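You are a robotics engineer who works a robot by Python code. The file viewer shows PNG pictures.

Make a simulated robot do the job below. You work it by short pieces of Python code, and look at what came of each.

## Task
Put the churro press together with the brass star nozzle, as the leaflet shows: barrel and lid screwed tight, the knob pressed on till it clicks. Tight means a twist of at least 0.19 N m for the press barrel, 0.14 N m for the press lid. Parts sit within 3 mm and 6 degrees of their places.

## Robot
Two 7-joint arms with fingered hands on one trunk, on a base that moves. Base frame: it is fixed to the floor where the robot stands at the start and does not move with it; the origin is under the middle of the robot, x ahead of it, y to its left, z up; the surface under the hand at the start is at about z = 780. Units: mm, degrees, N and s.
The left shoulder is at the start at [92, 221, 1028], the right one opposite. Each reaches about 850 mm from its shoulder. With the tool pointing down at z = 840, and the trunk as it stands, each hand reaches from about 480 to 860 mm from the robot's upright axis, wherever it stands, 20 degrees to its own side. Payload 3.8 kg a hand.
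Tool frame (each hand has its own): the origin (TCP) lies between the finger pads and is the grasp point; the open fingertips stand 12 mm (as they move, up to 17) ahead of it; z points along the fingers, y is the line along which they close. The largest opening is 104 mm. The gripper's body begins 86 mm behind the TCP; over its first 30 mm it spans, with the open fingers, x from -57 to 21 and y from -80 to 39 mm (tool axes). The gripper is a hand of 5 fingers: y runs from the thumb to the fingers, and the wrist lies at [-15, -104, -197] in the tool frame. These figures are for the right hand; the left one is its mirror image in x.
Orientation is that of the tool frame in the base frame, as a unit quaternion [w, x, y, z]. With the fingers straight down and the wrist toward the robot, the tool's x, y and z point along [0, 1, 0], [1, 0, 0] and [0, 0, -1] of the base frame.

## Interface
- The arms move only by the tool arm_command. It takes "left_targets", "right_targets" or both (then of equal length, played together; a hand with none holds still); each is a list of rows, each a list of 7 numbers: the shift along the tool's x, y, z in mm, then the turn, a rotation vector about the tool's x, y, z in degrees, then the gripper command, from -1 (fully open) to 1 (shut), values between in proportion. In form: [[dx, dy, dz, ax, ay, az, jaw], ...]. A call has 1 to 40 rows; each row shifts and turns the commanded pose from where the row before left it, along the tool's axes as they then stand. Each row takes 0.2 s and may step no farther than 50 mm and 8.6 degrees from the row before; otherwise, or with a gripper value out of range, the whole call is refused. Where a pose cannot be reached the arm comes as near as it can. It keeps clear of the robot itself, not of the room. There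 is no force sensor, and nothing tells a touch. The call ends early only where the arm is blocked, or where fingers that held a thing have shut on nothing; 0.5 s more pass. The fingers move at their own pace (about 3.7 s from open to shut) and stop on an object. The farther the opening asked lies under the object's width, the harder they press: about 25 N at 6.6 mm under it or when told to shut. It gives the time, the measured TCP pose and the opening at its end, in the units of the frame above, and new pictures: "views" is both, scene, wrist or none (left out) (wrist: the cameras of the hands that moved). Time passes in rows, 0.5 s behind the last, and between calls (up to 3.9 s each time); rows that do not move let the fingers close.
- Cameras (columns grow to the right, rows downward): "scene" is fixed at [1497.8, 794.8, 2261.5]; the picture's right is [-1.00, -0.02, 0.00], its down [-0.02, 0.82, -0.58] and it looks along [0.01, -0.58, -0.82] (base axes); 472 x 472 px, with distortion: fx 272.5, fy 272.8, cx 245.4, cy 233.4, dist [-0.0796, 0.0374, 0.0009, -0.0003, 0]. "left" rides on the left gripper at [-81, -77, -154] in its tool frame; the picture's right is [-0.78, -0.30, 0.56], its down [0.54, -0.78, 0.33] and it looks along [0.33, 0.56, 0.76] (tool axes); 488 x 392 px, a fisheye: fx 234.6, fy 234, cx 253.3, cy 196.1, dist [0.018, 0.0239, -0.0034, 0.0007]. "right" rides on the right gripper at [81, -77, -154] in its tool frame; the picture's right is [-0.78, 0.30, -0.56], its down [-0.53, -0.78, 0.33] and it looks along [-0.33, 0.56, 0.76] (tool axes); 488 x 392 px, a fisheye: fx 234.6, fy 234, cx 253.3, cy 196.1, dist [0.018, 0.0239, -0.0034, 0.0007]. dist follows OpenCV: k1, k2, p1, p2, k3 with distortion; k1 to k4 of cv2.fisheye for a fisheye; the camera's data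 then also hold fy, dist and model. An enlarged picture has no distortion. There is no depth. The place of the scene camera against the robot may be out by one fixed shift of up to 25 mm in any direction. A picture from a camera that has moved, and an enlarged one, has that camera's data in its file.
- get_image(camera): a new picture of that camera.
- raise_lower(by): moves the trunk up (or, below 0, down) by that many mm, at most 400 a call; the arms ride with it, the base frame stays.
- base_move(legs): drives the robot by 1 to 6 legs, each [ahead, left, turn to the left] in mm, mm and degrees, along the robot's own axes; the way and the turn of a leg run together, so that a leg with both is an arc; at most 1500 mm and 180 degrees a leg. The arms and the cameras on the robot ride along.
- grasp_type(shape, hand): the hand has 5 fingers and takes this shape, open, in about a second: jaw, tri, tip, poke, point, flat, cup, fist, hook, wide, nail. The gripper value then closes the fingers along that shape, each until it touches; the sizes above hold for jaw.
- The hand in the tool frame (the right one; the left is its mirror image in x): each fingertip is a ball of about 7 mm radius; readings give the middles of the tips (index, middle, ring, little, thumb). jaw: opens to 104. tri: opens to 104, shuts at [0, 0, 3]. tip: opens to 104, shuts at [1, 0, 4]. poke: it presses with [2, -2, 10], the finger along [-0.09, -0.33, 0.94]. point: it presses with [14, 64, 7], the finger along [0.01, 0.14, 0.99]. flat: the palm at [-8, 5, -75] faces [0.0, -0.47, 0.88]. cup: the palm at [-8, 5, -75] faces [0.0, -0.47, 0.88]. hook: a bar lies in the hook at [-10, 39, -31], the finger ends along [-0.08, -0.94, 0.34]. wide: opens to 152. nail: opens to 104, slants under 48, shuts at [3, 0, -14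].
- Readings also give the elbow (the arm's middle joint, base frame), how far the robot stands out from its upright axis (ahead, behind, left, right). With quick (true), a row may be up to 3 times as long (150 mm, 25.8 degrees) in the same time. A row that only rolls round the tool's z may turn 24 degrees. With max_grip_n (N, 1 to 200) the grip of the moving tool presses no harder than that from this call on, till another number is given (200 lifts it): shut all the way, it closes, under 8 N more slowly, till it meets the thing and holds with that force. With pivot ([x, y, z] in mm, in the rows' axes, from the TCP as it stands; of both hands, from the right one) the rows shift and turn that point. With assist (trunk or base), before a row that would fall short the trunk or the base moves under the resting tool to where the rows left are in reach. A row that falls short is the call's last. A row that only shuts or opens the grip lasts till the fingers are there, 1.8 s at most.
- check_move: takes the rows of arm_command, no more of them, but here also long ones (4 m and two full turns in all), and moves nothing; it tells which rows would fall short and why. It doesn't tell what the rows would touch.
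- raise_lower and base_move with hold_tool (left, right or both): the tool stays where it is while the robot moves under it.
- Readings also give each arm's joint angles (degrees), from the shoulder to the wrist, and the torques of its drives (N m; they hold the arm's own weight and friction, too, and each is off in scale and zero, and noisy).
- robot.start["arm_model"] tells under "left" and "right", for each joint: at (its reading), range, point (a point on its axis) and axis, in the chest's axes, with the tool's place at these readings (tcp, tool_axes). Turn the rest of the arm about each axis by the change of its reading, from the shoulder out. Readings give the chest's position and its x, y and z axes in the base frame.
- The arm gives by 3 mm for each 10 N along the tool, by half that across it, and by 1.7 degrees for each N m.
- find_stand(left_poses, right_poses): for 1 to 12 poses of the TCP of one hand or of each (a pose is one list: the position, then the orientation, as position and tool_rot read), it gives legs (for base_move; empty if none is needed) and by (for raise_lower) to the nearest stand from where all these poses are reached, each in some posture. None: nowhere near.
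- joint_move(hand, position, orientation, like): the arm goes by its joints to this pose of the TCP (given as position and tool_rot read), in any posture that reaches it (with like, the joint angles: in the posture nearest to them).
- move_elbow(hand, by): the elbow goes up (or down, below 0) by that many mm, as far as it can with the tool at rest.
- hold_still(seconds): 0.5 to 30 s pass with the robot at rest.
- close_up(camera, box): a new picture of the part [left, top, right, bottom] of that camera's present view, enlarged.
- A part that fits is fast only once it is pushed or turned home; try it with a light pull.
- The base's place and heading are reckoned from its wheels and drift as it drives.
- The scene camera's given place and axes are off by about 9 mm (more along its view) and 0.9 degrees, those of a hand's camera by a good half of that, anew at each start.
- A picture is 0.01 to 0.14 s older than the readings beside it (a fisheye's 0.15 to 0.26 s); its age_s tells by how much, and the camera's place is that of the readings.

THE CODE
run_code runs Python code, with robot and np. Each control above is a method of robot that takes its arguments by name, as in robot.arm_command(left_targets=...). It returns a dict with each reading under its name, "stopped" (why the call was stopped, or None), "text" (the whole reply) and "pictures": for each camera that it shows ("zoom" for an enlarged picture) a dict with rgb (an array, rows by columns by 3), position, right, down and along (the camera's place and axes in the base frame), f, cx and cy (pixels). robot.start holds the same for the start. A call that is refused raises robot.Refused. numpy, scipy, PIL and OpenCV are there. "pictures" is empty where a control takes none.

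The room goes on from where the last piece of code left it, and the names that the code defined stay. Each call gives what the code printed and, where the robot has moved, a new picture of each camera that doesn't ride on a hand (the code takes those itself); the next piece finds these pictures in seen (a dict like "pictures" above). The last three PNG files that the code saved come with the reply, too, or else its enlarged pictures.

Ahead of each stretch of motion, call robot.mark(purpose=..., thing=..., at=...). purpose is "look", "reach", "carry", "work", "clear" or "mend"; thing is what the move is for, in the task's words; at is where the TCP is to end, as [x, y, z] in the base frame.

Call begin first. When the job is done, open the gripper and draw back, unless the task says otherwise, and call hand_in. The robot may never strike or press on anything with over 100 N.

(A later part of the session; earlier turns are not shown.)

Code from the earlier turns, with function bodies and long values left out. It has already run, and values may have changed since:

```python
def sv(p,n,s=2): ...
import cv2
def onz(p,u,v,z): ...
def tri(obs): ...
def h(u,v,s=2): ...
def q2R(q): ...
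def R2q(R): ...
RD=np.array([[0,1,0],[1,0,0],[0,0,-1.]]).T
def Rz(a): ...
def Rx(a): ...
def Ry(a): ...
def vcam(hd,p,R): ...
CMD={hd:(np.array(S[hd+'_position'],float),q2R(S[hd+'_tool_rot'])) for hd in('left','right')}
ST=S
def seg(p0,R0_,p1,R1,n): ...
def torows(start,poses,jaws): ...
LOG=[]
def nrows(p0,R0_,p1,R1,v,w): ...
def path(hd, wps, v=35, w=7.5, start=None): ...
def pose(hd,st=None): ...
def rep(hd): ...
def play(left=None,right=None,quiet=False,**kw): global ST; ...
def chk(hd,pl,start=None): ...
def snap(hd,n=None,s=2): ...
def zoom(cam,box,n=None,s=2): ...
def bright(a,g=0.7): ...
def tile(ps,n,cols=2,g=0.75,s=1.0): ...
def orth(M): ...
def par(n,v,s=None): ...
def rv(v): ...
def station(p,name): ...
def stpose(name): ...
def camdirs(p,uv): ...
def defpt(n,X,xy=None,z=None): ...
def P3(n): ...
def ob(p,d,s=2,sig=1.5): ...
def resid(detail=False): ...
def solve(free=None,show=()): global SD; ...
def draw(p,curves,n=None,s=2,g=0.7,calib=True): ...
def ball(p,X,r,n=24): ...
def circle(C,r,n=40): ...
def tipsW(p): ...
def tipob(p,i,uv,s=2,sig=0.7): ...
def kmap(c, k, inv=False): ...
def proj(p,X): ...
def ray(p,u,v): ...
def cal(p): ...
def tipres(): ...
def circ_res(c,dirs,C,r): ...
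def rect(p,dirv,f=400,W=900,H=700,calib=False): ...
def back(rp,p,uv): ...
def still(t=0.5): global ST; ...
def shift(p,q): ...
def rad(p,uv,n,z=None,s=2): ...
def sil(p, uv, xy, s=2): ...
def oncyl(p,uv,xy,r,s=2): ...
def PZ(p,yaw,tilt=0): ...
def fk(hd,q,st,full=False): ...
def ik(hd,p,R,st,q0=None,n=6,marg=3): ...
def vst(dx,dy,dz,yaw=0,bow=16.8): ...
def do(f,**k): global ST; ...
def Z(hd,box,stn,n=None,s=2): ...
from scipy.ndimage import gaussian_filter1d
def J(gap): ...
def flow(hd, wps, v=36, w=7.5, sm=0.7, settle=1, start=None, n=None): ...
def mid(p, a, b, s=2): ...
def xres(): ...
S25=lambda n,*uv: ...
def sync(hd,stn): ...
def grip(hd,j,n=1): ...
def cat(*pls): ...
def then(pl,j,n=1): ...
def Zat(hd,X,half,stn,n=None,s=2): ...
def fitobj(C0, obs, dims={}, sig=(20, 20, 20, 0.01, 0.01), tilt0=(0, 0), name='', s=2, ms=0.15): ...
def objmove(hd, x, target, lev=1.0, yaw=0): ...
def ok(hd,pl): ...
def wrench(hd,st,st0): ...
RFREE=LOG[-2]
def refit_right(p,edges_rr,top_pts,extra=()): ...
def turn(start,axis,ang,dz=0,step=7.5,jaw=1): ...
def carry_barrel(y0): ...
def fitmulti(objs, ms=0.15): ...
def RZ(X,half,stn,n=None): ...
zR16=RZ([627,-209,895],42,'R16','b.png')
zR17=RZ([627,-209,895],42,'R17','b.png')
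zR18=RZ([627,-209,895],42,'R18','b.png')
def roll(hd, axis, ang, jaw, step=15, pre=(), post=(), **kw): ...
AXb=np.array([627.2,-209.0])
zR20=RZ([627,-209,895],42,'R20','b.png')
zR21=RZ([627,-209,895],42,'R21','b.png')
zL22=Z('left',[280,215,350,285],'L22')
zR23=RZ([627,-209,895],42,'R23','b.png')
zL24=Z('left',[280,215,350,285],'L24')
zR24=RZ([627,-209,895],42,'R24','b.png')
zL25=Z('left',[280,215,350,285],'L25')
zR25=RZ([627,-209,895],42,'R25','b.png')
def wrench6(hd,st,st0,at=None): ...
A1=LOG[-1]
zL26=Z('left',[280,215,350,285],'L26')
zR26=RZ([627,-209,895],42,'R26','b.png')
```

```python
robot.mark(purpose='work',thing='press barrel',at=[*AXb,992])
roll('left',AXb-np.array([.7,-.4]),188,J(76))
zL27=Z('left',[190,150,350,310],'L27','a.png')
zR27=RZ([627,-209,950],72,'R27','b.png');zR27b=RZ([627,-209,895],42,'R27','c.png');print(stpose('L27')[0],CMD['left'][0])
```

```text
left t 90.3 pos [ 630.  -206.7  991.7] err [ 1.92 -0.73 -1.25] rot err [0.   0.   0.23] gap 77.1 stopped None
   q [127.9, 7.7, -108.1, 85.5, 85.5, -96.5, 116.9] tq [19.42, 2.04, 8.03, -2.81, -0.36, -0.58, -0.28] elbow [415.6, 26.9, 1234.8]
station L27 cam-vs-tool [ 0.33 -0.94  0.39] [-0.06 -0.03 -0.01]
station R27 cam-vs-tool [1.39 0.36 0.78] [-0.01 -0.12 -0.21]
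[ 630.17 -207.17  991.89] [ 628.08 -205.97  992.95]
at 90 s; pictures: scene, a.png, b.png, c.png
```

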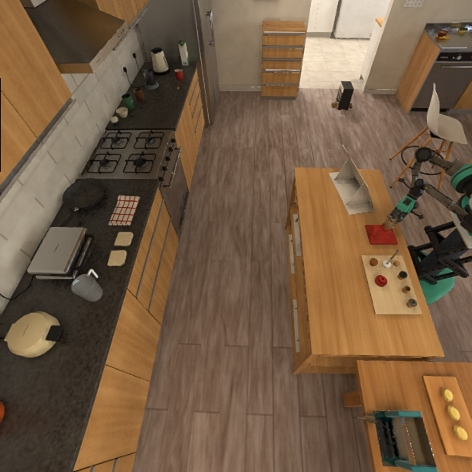

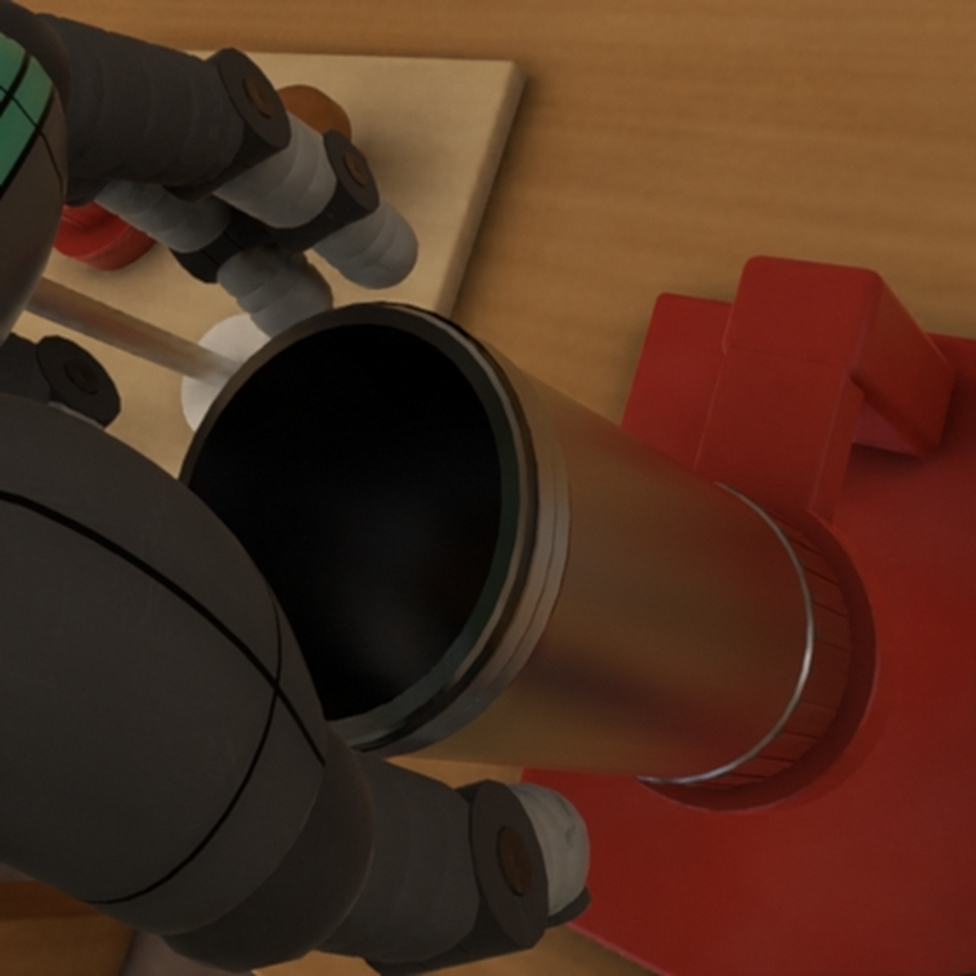

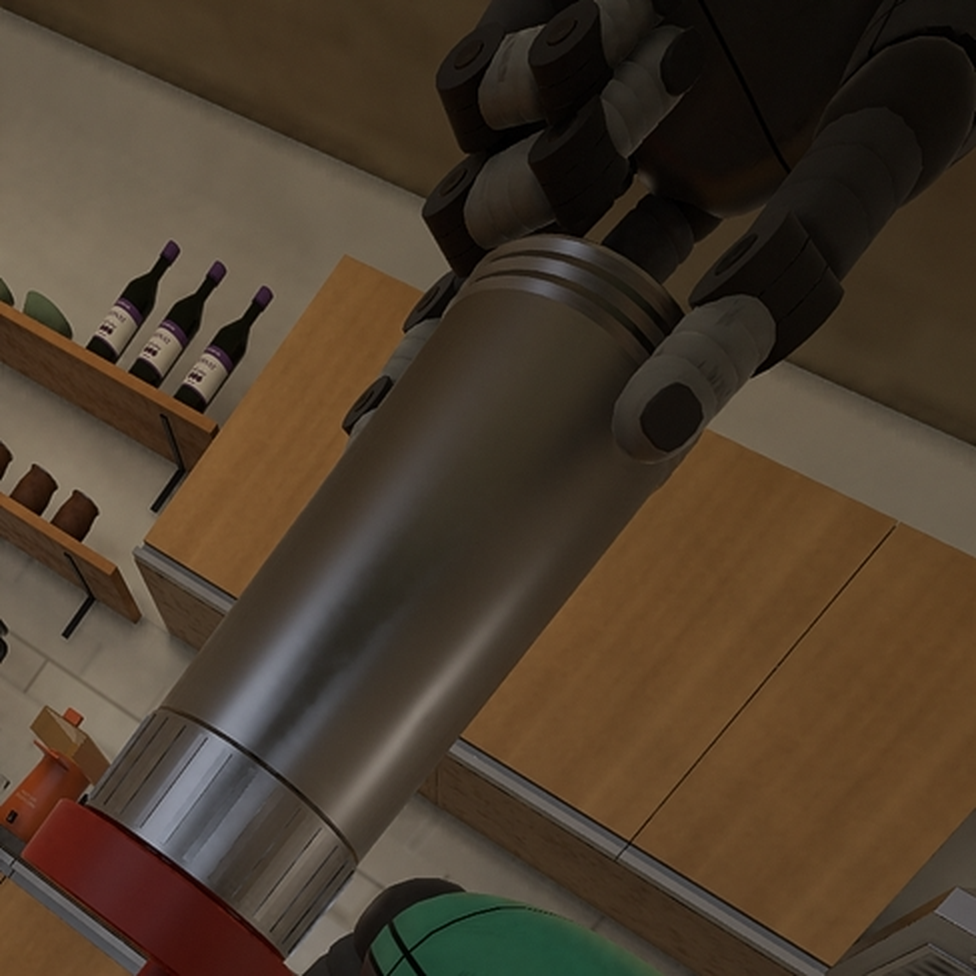

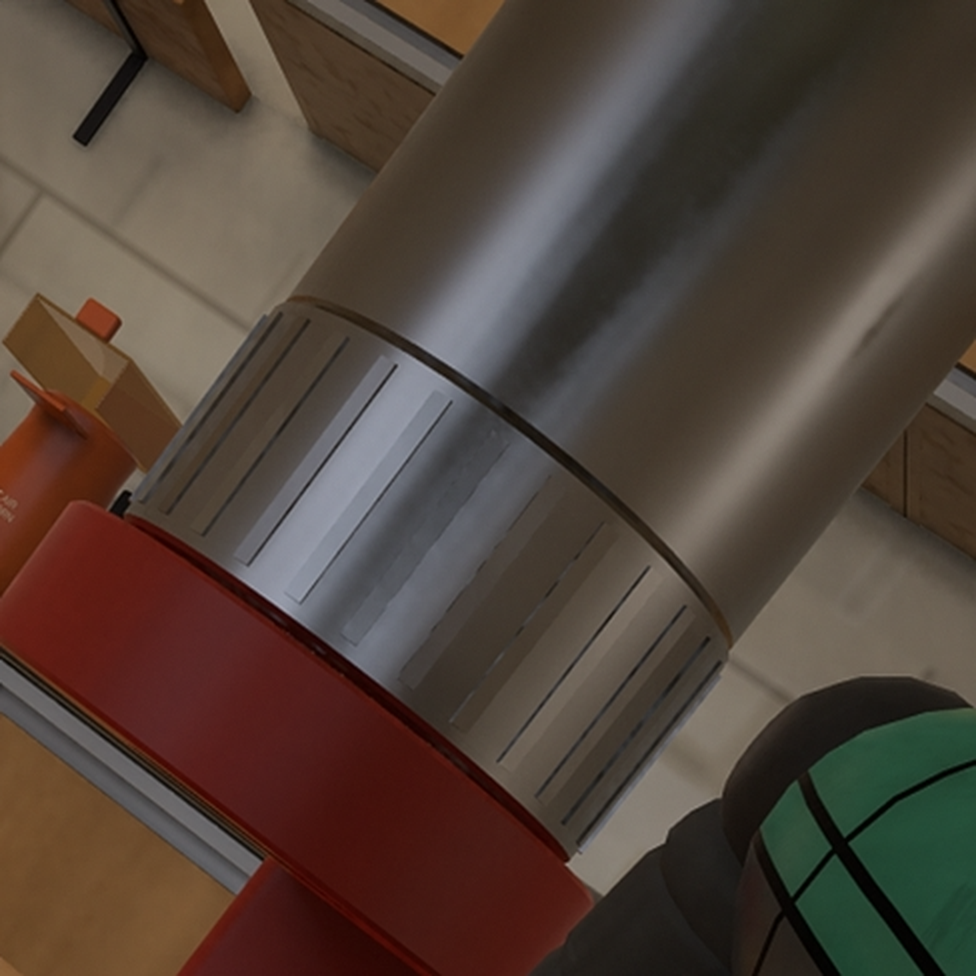

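```python
bt,=fitmulti(dict(barrel=dict(C=[*AXb,1012],obs=[(zL27,0,'ri',[(190,475),(222,405),(285,347),(375,323),(450,360),(492,430),(502,500),(485,580),(440,660),(385,705),(335,720)]),
 (zL27,None,'ro',[(540,383),(615,424),(700,472),(430,759),(520,767),(625,775)]),(zR27,None,'ro',[(340,461),(260,572),(175,688),(650,497),(540,637),(400,812)])],dims=dict(ro=(28.4,.2),ri=(25.1,.2)),sig=(5,5,1,.5,.5))))
p,R=stpose('L27');print(p,R.T@(np.array([*bt[:2],p[2]])-p))
sync('left','L27');AXb=bt[:2].copy()
R=Rz(45)@RD;p=np.array([*AXb,992])+R@[0,3.3,0]
play(left=ok('left',([(p,R)]*3,[J(64),1,1])),max_grip_n=11);print(ST['left_fingertips']);A0=LOG[-1]
zL28=Z('left',[280,215,350,285],'L28')
play(left=ok('left',then(turn(CMD['left'],AXb,-65,-.9,step=8.2),1,1)))
print(ST['left_fingertips'],wrench('right',ST,RFREE))
zL29=Z('left',[280,215,350,285],'L29');tile([zL28,zL29],'a.png',s=1.2)
zR29=RZ([627,-209,895],42,'R29','b.png')
```

```text
barrel C [ 627.68 -208.68 1011.65] tilt [0.   0.07] +- [0.15 0.14] {'ro': 28.37, 'ri': 25.22} rms [0.1, 0.21, 0.1]
   L27 [-0.33 -0.17  0.22  0.04 -0.   -0.  ]
   R27 [ 0.32  0.16 -0.   -0.05  0.02 -0.  ]
[ 629.84 -207.34  992.12] [ 0.59 -2.47 -0.  ]
left t 92.8 pos [ 629.8 -207.1  991.7] err [-0.21 -0.75 -0.3 ] rot err [ 0.3   0.12 -0.03] gap 47.5 stopped None
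   q [127.8, 7.7, -108.2, 85.7, 85.3, -96.4, 116.8] tq [19.86, 2.18, 7.9, -2.14, -0.26, -0.21, -0.21] elbow [410.7, 25.3, 1233.7]
[[-9.4, 28.0, 4.2], [9.5, 27.2, 3.8], [25.3, -6.1, -62.6], [36.4, -8.4, -68.5], [-0.6, -37.1, 2.8]]
station L28 cam-vs-tool [0.57 1.33 0.27] [-0.11 -0.04  0.06]
left t 94.8 pos [ 631.3 -210.4  992.3] err [ 0.52 -0.59  1.2 ] rot err [ 0.38 -0.15 -0.36] gap 46.9 stopped None
   q [125.0, 29.3, -104.8, 102.5, 79.0, -61.3, 58.4] tq [18.67, 1.04, 9.64, -1.83, -0.18, 0.39, -0.34] elbow [396.0, 133.8, 1214.6]
[[-9.4, 28.0, 4.2], [9.5, 27.2, 3.8], [26.1, -5.2, -64.6], [36.8, -5.6, -70.4], [-0.6, -37.3, 3.2]] [1.62 2.99 9.23]
station L29 cam-vs-tool [-1.19 -0.44 -0.36] [-0.09 -0.07  0.18]
station R29 cam-vs-tool [1.41 0.33 0.66] [ 0.02 -0.09 -0.06]
at 95 s; pictures: scene, a.png, b.png
```

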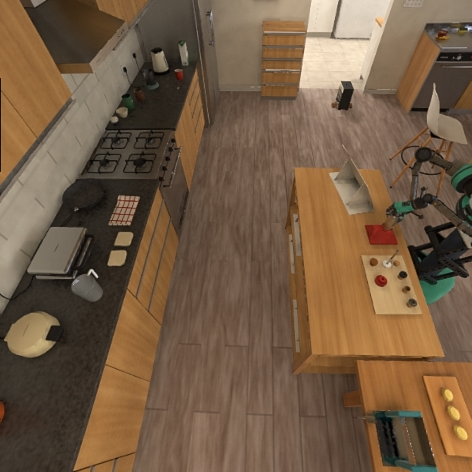

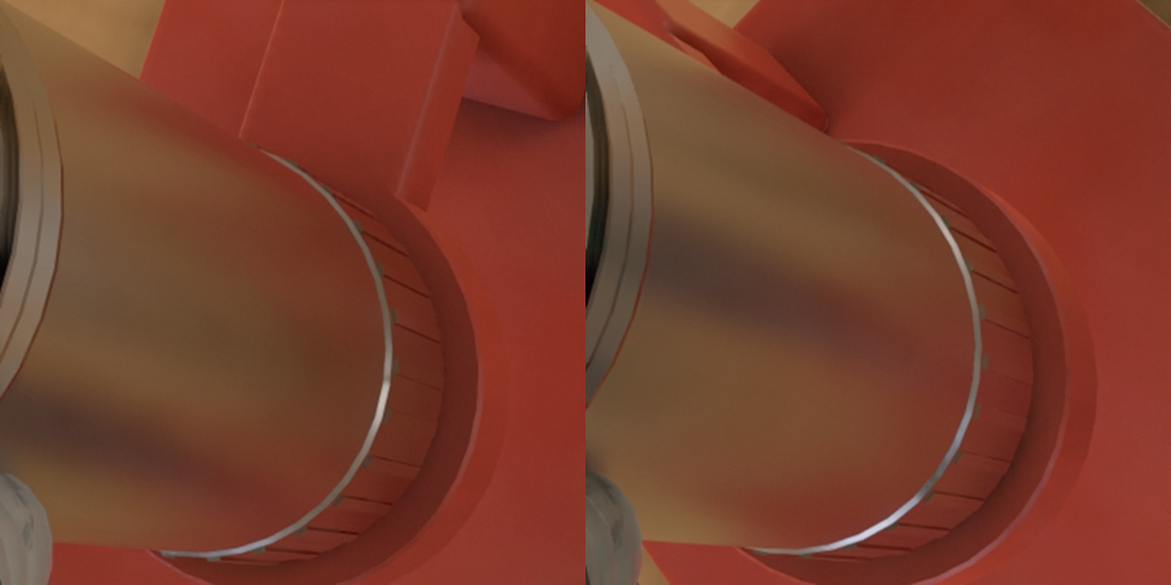

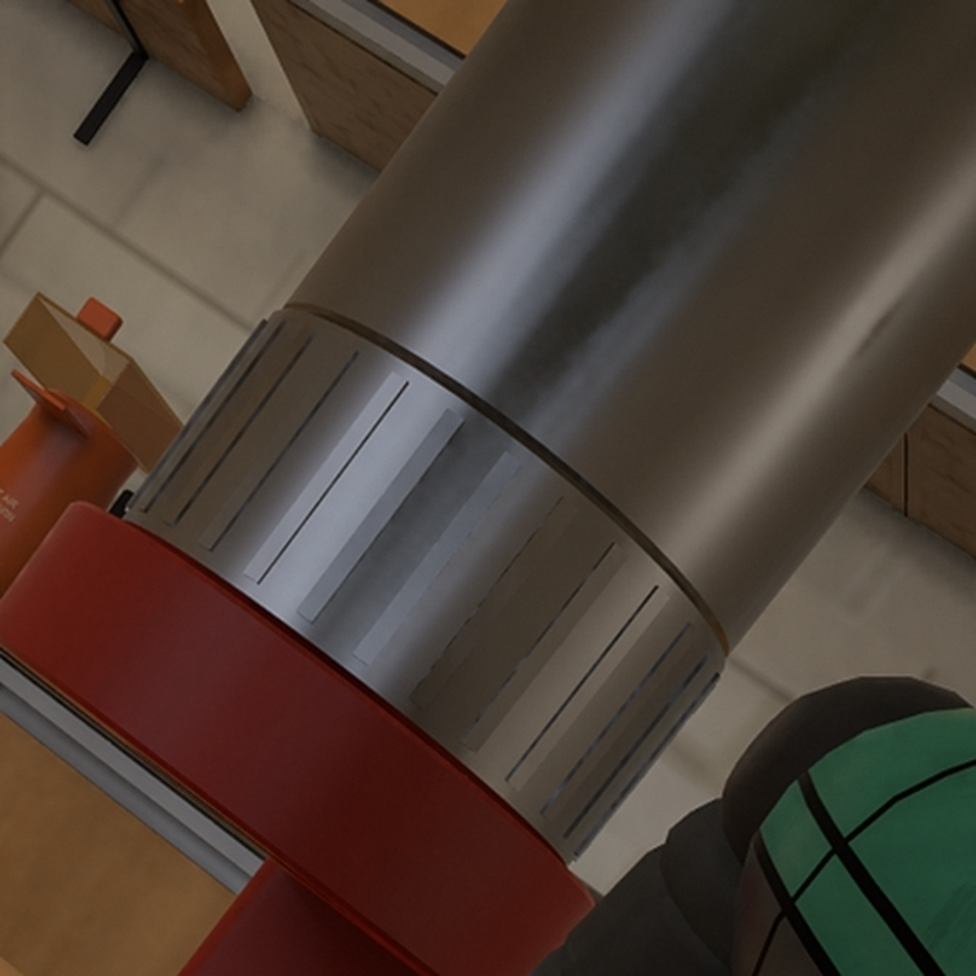

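```python
def skirtz(p):
    # height of the dark line above the skirt, and rib phase, from the right camera
    c=cal({**p,'st':'R29'});g=cv2.cvtColor(p['rgb'],cv2.COLOR_RGB2GRAY).astype(np.float32)
    a0=np.arctan2(*(c['position'][:2]-AXb)[::-1]);th=a0+np.radians(np.arange(-60,60,.2));zs=np.arange(912,872,-.1)
    T,Zs=np.meshgrid(th,zs);X=np.stack([AXb[0]+29*np.cos(T),AXb[1]+29*np.sin(T),Zs],-1)
    uv=proj(c,X.reshape(-1,3)).reshape(*T.shape,2).astype(np.float32);u=cv2.remap(g,uv[...,0],uv[...,1],cv2.INTER_CUBIC)
    pr=u.mean(1);pr=pr-gaussian_filter1d(pr,15);k=np.argmin(pr[:160]);w=np.maximum(0,pr.min()*0+ -pr[k-6:k+7]);z=(zs[k-6:k+7]*w).sum()/w.sum()
    return round(float(z),2),np.repeat(np.clip(u*1.8,0,255).astype(np.uint8)[...,None],3,2)
print([skirtz(p)[0] for p in (zR16,zR17,zR18,zR20,zR21,zR23,zR24,zR25,zR26,zR27b,zR29)])
play(left=ok('left',then(turn(CMD['left'],AXb,-45,-.5,step=7.5),1,1)))
print(ST['left_fingertips'],wrench('right',ST,RFREE))
zL30=Z('left',[280,215,350,285],'L30');tile([zL28,zL30],'a.png',s=1.2)
zR30=RZ([627,-209,895],42,'R30','b.png');print(skirtz(zR30)[0])
```

```text
[911.12, 910.42, 908.72, 907.61, 906.22, 904.96, 904.32, 903.84, 903.62, 903.64, 902.93]
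left t 96.3 pos [ 629.7 -212.3  989.9] err [ 0.63 -0.63 -0.7 ] rot err [ 0.02 -0.11 -0.18] gap 46.7 stopped None
   q [113.2, 33.3, -93.4, 91.8, 105.5, -56.4, -8.2] tq [20.51, 1.04, 9.7, -1.49, 0.01, 0.37, -0.39] elbow [400.4, 150.5, 1163.4]
[[-9.4, 28.0, 4.2], [9.5, 27.2, 3.8], [26.1, -5.2, -64.6], [36.8, -5.6, -70.4], [0.3, -36.7, 2.4]] [1.91 3.2  9.24]
station L30 cam-vs-tool [-1.02 -0.65  1.9 ] [-0.02  0.    0.07]
station R30 cam-vs-tool [1.39 0.36 0.8 ] [ 0.07 -0.03 -0.15]
902.44
at 96 s; pictures: scene, a.png, b.png
```

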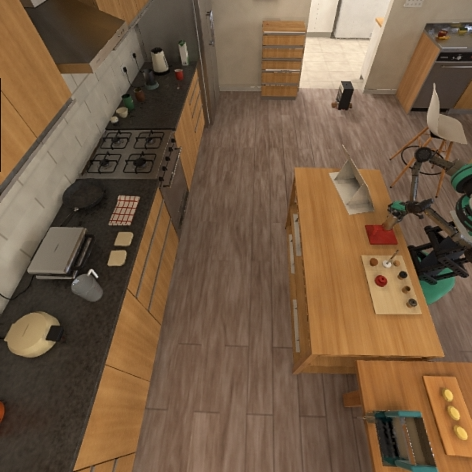

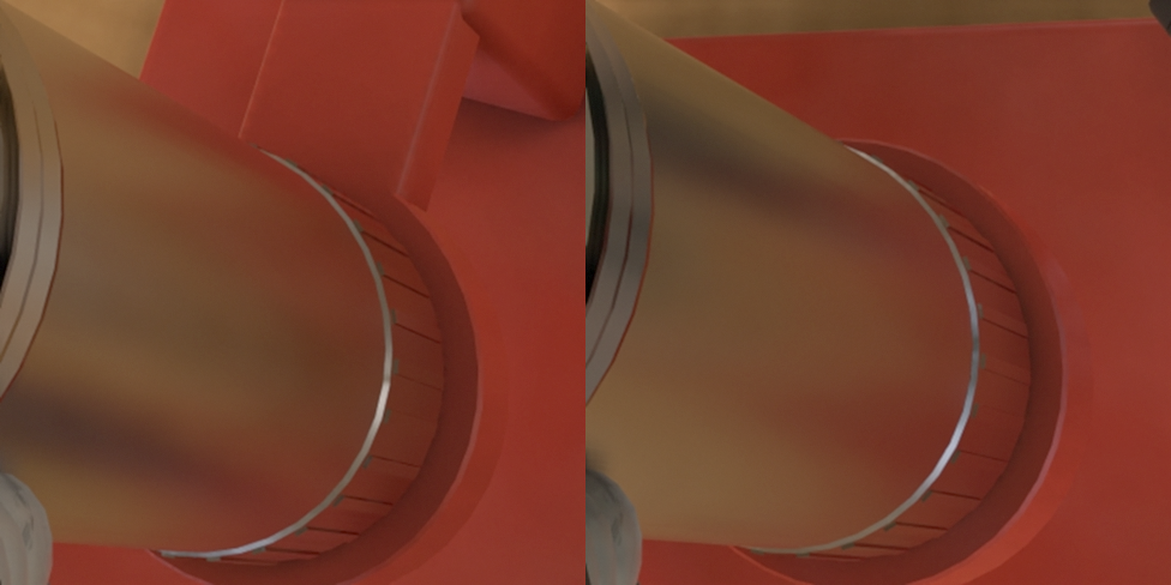

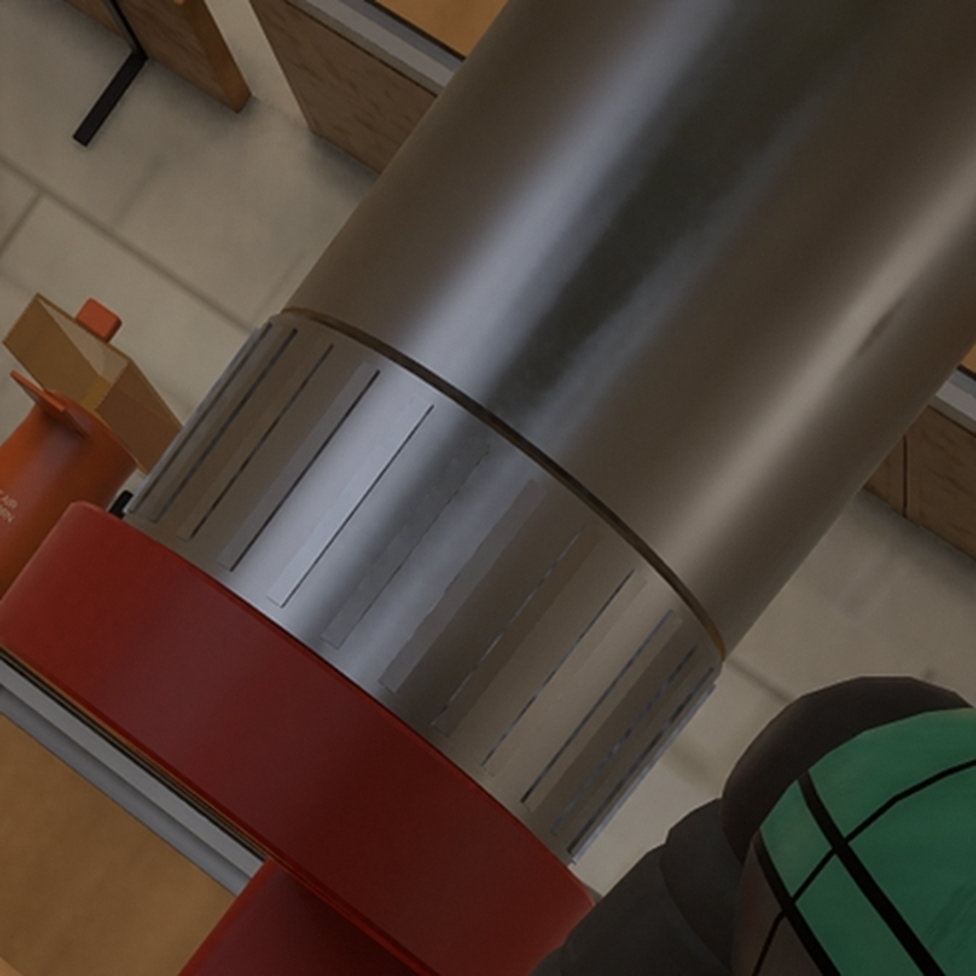

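```python
play(left=ok('left',then(turn(CMD['left'],AXb,-35,-.3,step=6),1,1)))
print(ST['left_fingertips'],wrench('right',ST,RFREE))
zL31=Z('left',[280,215,350,285],'L31');tile([zL28,zL31],'a.png',s=1.2)
zR31=RZ([627,-209,895],42,'R31','b.png');print(skirtz(zR31)[0])
```

```text
left t 98.0 pos [ 627.5 -212.8  989.8] err [ 0.39 -0.87 -0.5 ] rot err [ 0.11 -0.01  0.48] gap 46.1 stopped None
   q [105.5, 24.7, -84.1, 73.4, 120.8, -75.5, -52.3] tq [22.67, 1.26, 8.94, -0.25, 0.13, 0.06, -0.71] elbow [425.3, 112.0, 1134.5]
[[-9.4, 28.0, 4.2], [9.5, 27.2, 3.8], [26.1, -5.2, -64.6], [36.8, -5.6, -70.4], [-3.9, -37.2, 2.8]] [1.82 3.01 9.11]
station L31 cam-vs-tool [-1.75 -0.35  2.32] [-0.07  0.01 -0.13]
station R31 cam-vs-tool [1.41 0.42 0.75] [ 0.06 -0.05 -0.16]
902.36
at 98 s; pictures: scene, a.png, b.png
```

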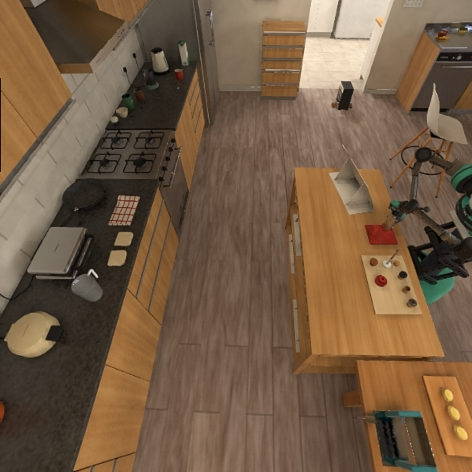

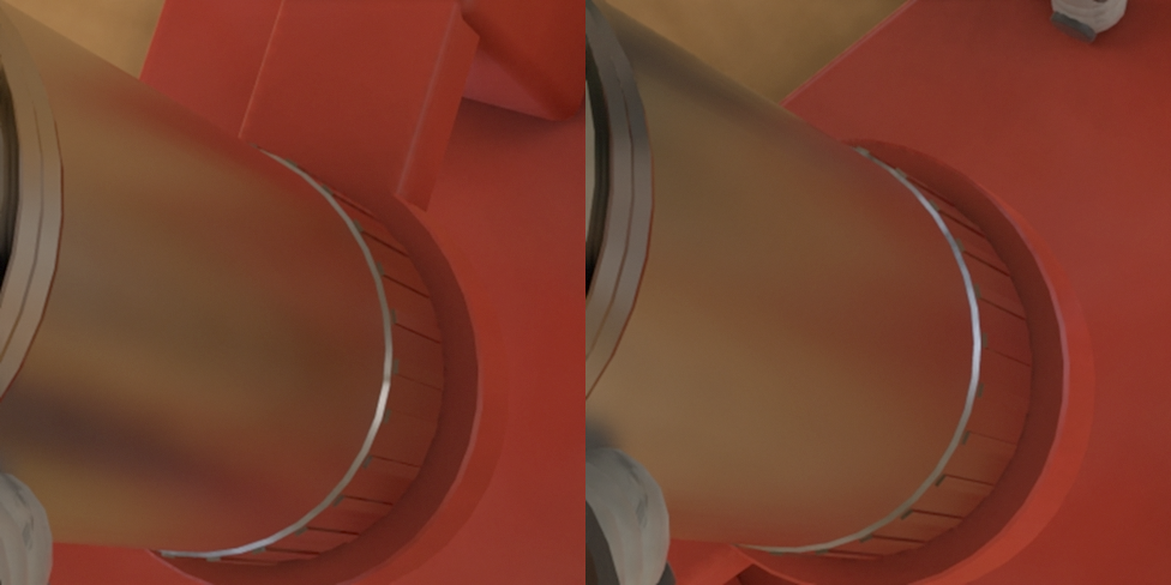

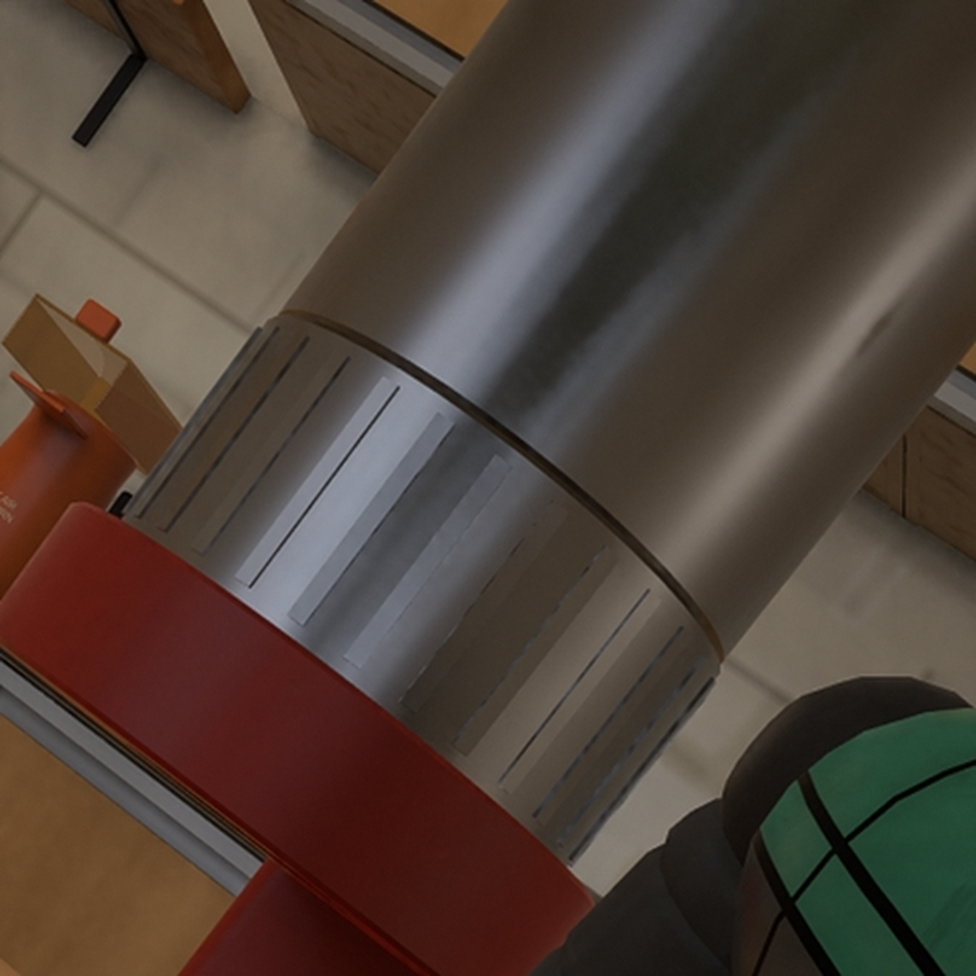

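```python
A1=LOG[-1]
p,R=CMD['left']
robot.mark(purpose='clear',thing='press barrel',at=list(p+[0,0,50]))
play(left=grip('left',J(76)));print(wrench6('left',A1,LOG[-1],[*AXb,987]))
zR32=RZ([627,-209,895],42,'R32','b.png');print(skirtz(zR32)[0],shift(zR31,zR32))
ROD=np.array([661.2,16.7])
for yp,yq in ((0,0),(10,20),(-20,-20)):
    Rp=Rz(yp)@RD;pp=np.array([*ROD,942])+Rp@[0,1,0];Rq=Rz(yq)@RD
    pl=flow('left',[(p+[0,0,50],R,J(76),20),(pp+[0,0,90],Rp,J(40)),(pp,Rp,J(40)),(pp+[0,0,150],Rp,1),([645,-90,1185],Rp,1),([*AXb,1185],Rq,1),([*AXb,1050],Rq,1)])
    print(yp,yq,chk('left',pl).split('left fingertips')[0])
```

```text
left t 99.5 pos [ 627.6 -211.4  989.1] err [ 0.49  0.53 -1.2 ] rot err [ 0.34 -0.03 -0.1 ] gap 76.8 stopped None
   q [105.4, 24.3, -84.1, 72.7, 120.8, -76.0, -52.9] tq [22.74, -0.1, 9.44, 0.5, 0.46, 0.66, -0.23] elbow [424.2, 112.8, 1138.7]
(array([-1.51, -3.5 ,  0.14,  0.17, -0.19,  0.61]), array([1.23, 0.85, 0.73, 0.19, 0.24, 0.15]))
station R32 cam-vs-tool [1.4  0.28 0.7 ] [ 0.11 -0.12 -0.05]
902.24 ((0.5862766268476207, -0.03850891901791442), 0.8185684089355468)
0 0 every row is in reach

10 20 every row is in reach

-20 -20 every row is in reach
at 100 s; pictures: scene, b.png
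```

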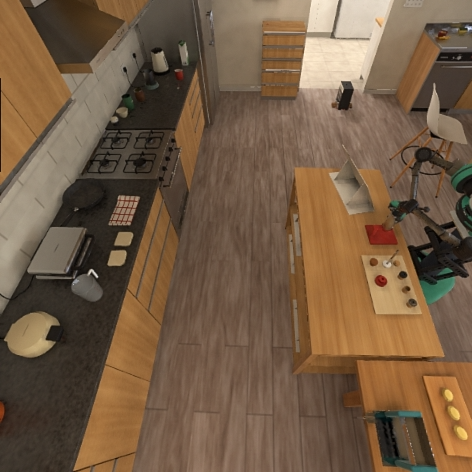

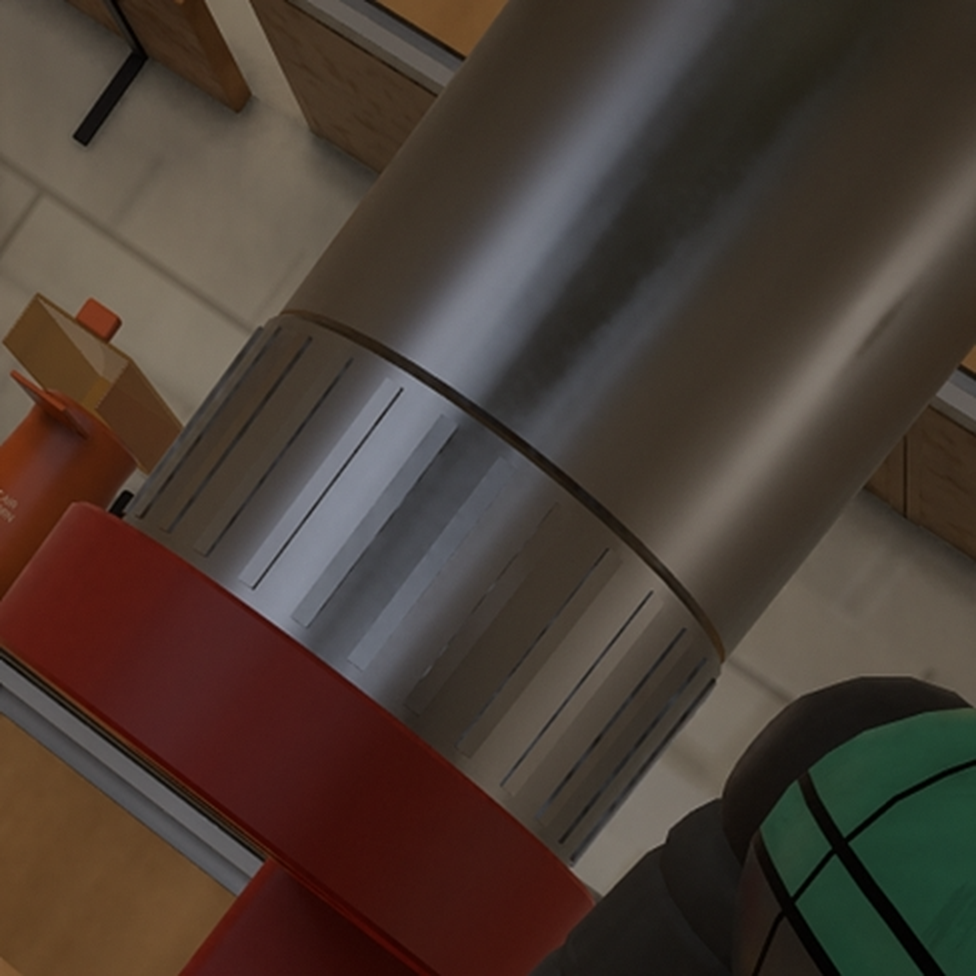

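```python
Rp=Rz(10)@RD;pp=np.array([*ROD,943])+Rp@[0,1.5,0]
robot.mark(purpose='reach',thing='plunger',at=list(pp))
pl=flow('left',[(p+[0,0,52],R,J(76),20),(pp+[-5,-25,75],Rz(0)@RD,J(36)),(pp+[0,0,45],Rp,J(36),25),(pp,Rp,J(36),16)],w=8.3)
play(left=ok('left',pl));print(ST['left_fingertips'])
zL33=Z('left',[205,170,355,320],'L33','a.png')
zR33=RZ([661,17,935],32,'R33','b.png')
zR33b=RZ([*AXb,1005],34,'R33','c.png')
```

```text
left t 104.2 pos [662.7  17.7 944.1] err [0.02 0.74 1.1 ] rot err [ 0.31  0.19 -0.18] gap 37.1 stopped None
   q [121.4, 56.2, -109.4, 108.5, 66.2, -68.0, 67.6] tq [17.08, -1.73, 9.67, -1.03, -0.42, 0.56, -0.24] elbow [324.7, 245.0, 1168.1]
[[-9.0, 25.0, 3.6], [8.9, 25.9, 4.5], [24.8, -7.1, -55.1], [36.5, -8.1, -62.1], [-0.2, -26.7, 3.3]]
station L33 cam-vs-tool [ 0.39 -0.86 -0.11] [-0.11 -0.17  0.07]
station R33 cam-vs-tool [1.41 0.36 0.73] [ 0.1  -0.13 -0.06]
at 104 s; pictures: scene, a.png, b.png, c.png
```

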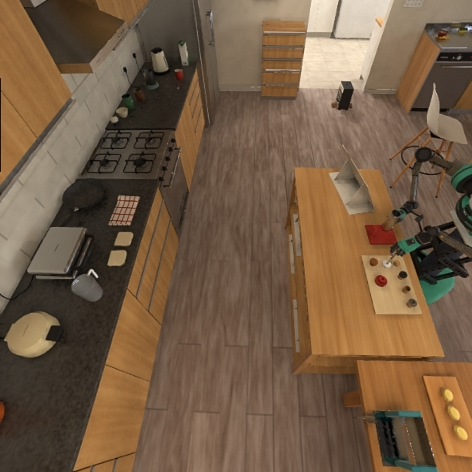

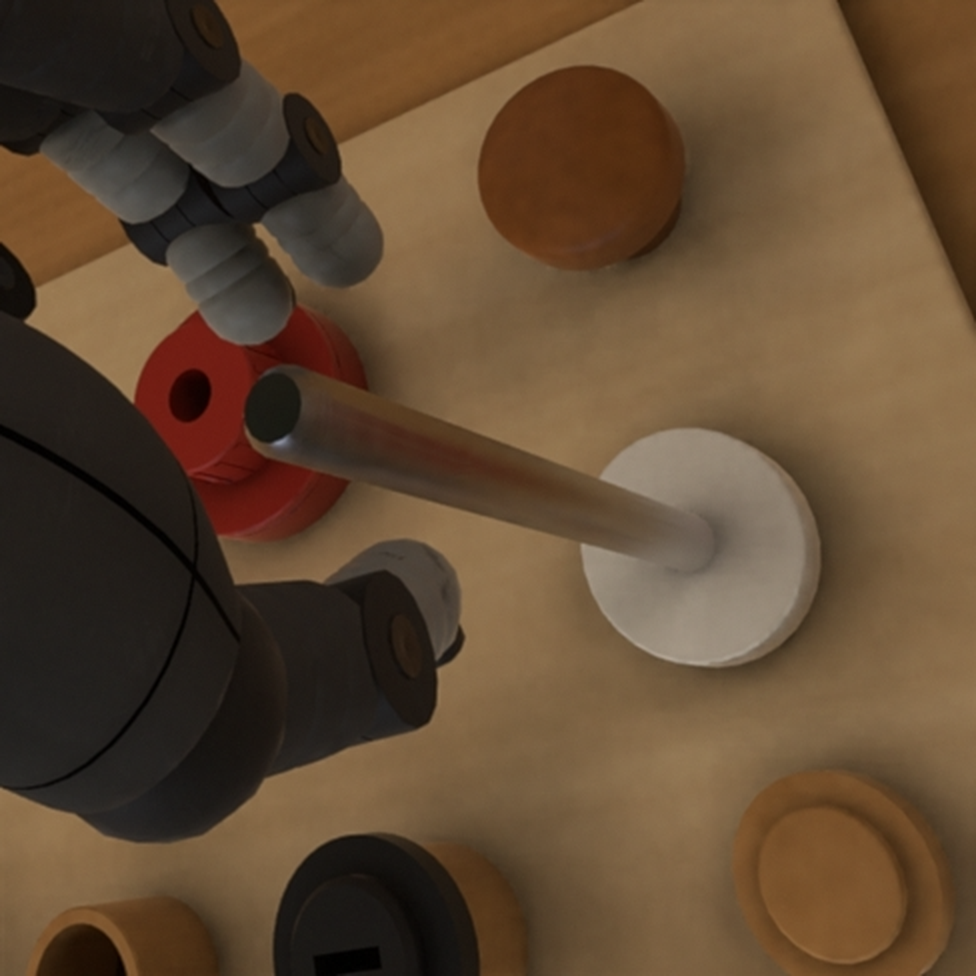

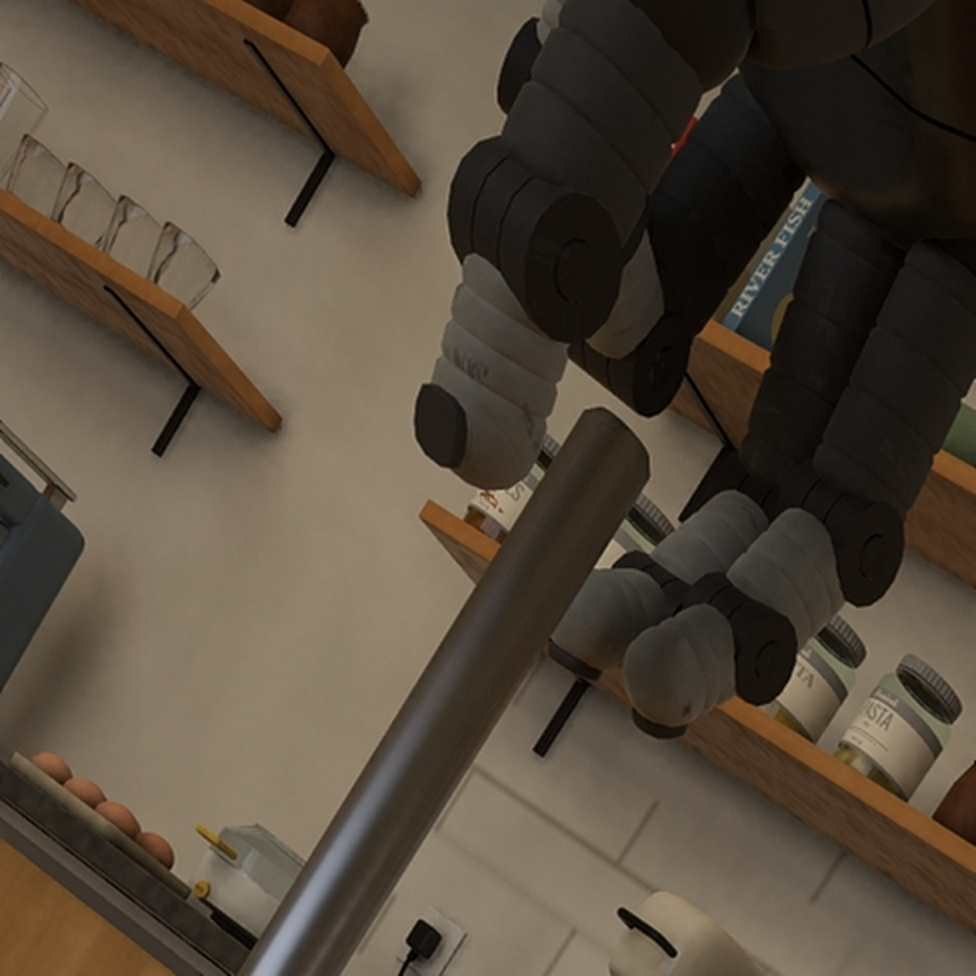

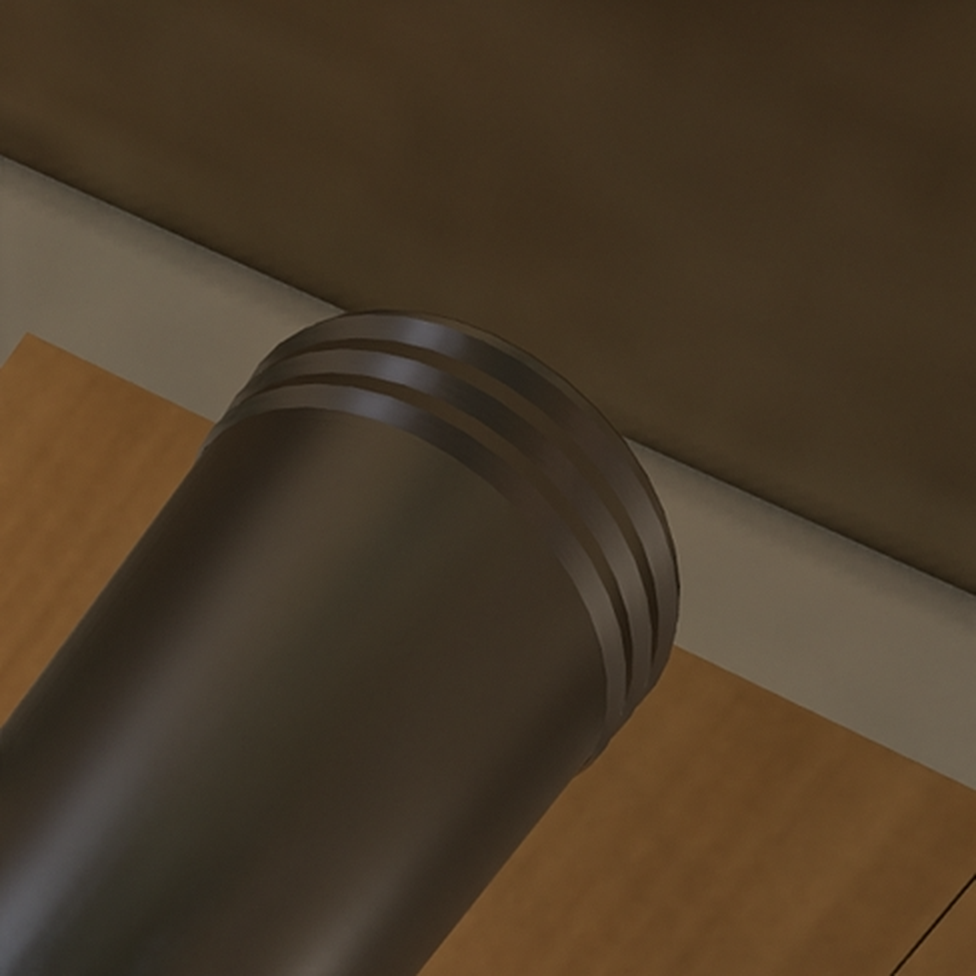

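```python
rd,=fitmulti(dict(rod=dict(C=[*ROD,960.3],obs=[(zL33,0,0,[(273,407)]),(zL33,None,'r',[(330,379),(450,420),(590,475),(360,482),(460,510),(575,540)]),
 (zR33,None,'r',[(470,594),(380,742),(310,857),(530,678),(440,817),(360,940)]),(zR33,-1,0,[mid(zR33,(587,406),(650,452))])],dims=dict(r=(6,.2)),sig=(5,5,1,.01,.01))))
p,R=stpose('L33');print(p,R.T@(np.array([*rd[:2],p[2]-4])-p))
print('knob',onz(cal(zL33),*h(582,167),821.3),'lid',onz(cal(zL33),*h(189,396),828))
```

```text
rod C [661.03  15.76 960.66] tilt [-0. -0.] +- [0.01 0.01] {'r': 5.95} rms [0.03, 0.17, 0.29, 0.39]
   L33 [-0.06 -0.16  0.09  0.01  0.03  0.  ]
   R33 [ 0.07  0.19 -0.32  0.02  0.09 -0.  ]
[662.83  17.11 944.13] [-1.04 -2.    4.  ]
knob [745.75  11.07 821.3 ] lid [725.9 126.6 828. ]
at 104 s; pictures: none, as the robot has not moved
```

```python
sync('left','L33')
pp=np.array([*rd[:2],943])
play(left=ok('left',([(pp,Rp)]*4,[J(22),J(22),1,1])),max_grip_n=8);print(ST['left_fingertips'])
zL34=Z('left',[205,170,355,320],'L34','a.png')
zR34=RZ([661,17,880],52,'R34','b.png')
```

```text
left t 106.5 pos [660.1  14.2 942.5] err [-0.93 -1.56 -0.5 ] rot err [-0.25  0.06 -0.18] gap 4.1 stopped None
   q [121.2, 56.5, -109.3, 109.0, 66.1, -67.7, 68.1] tq [18.15, -1.9, 10.04, -0.96, -0.38, 0.42, -0.25] elbow [321.9, 243.5, 1166.2]
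[[-9.5, 6.4, 4.0], [9.4, 7.2, 3.5], [24.4, -7.8, -61.8], [35.5, -8.1, -66.7], [-1.6, -12.7, 2.6]]
station L34 cam-vs-tool [ 1.31  0.45 -0.67] [-0.04  0.04 -0.  ]
station R34 cam-vs-tool [1.41 0.36 0.73] [ 0.01 -0.08 -0.08]
at 106 s; pictures: scene, a.png, b.png
```

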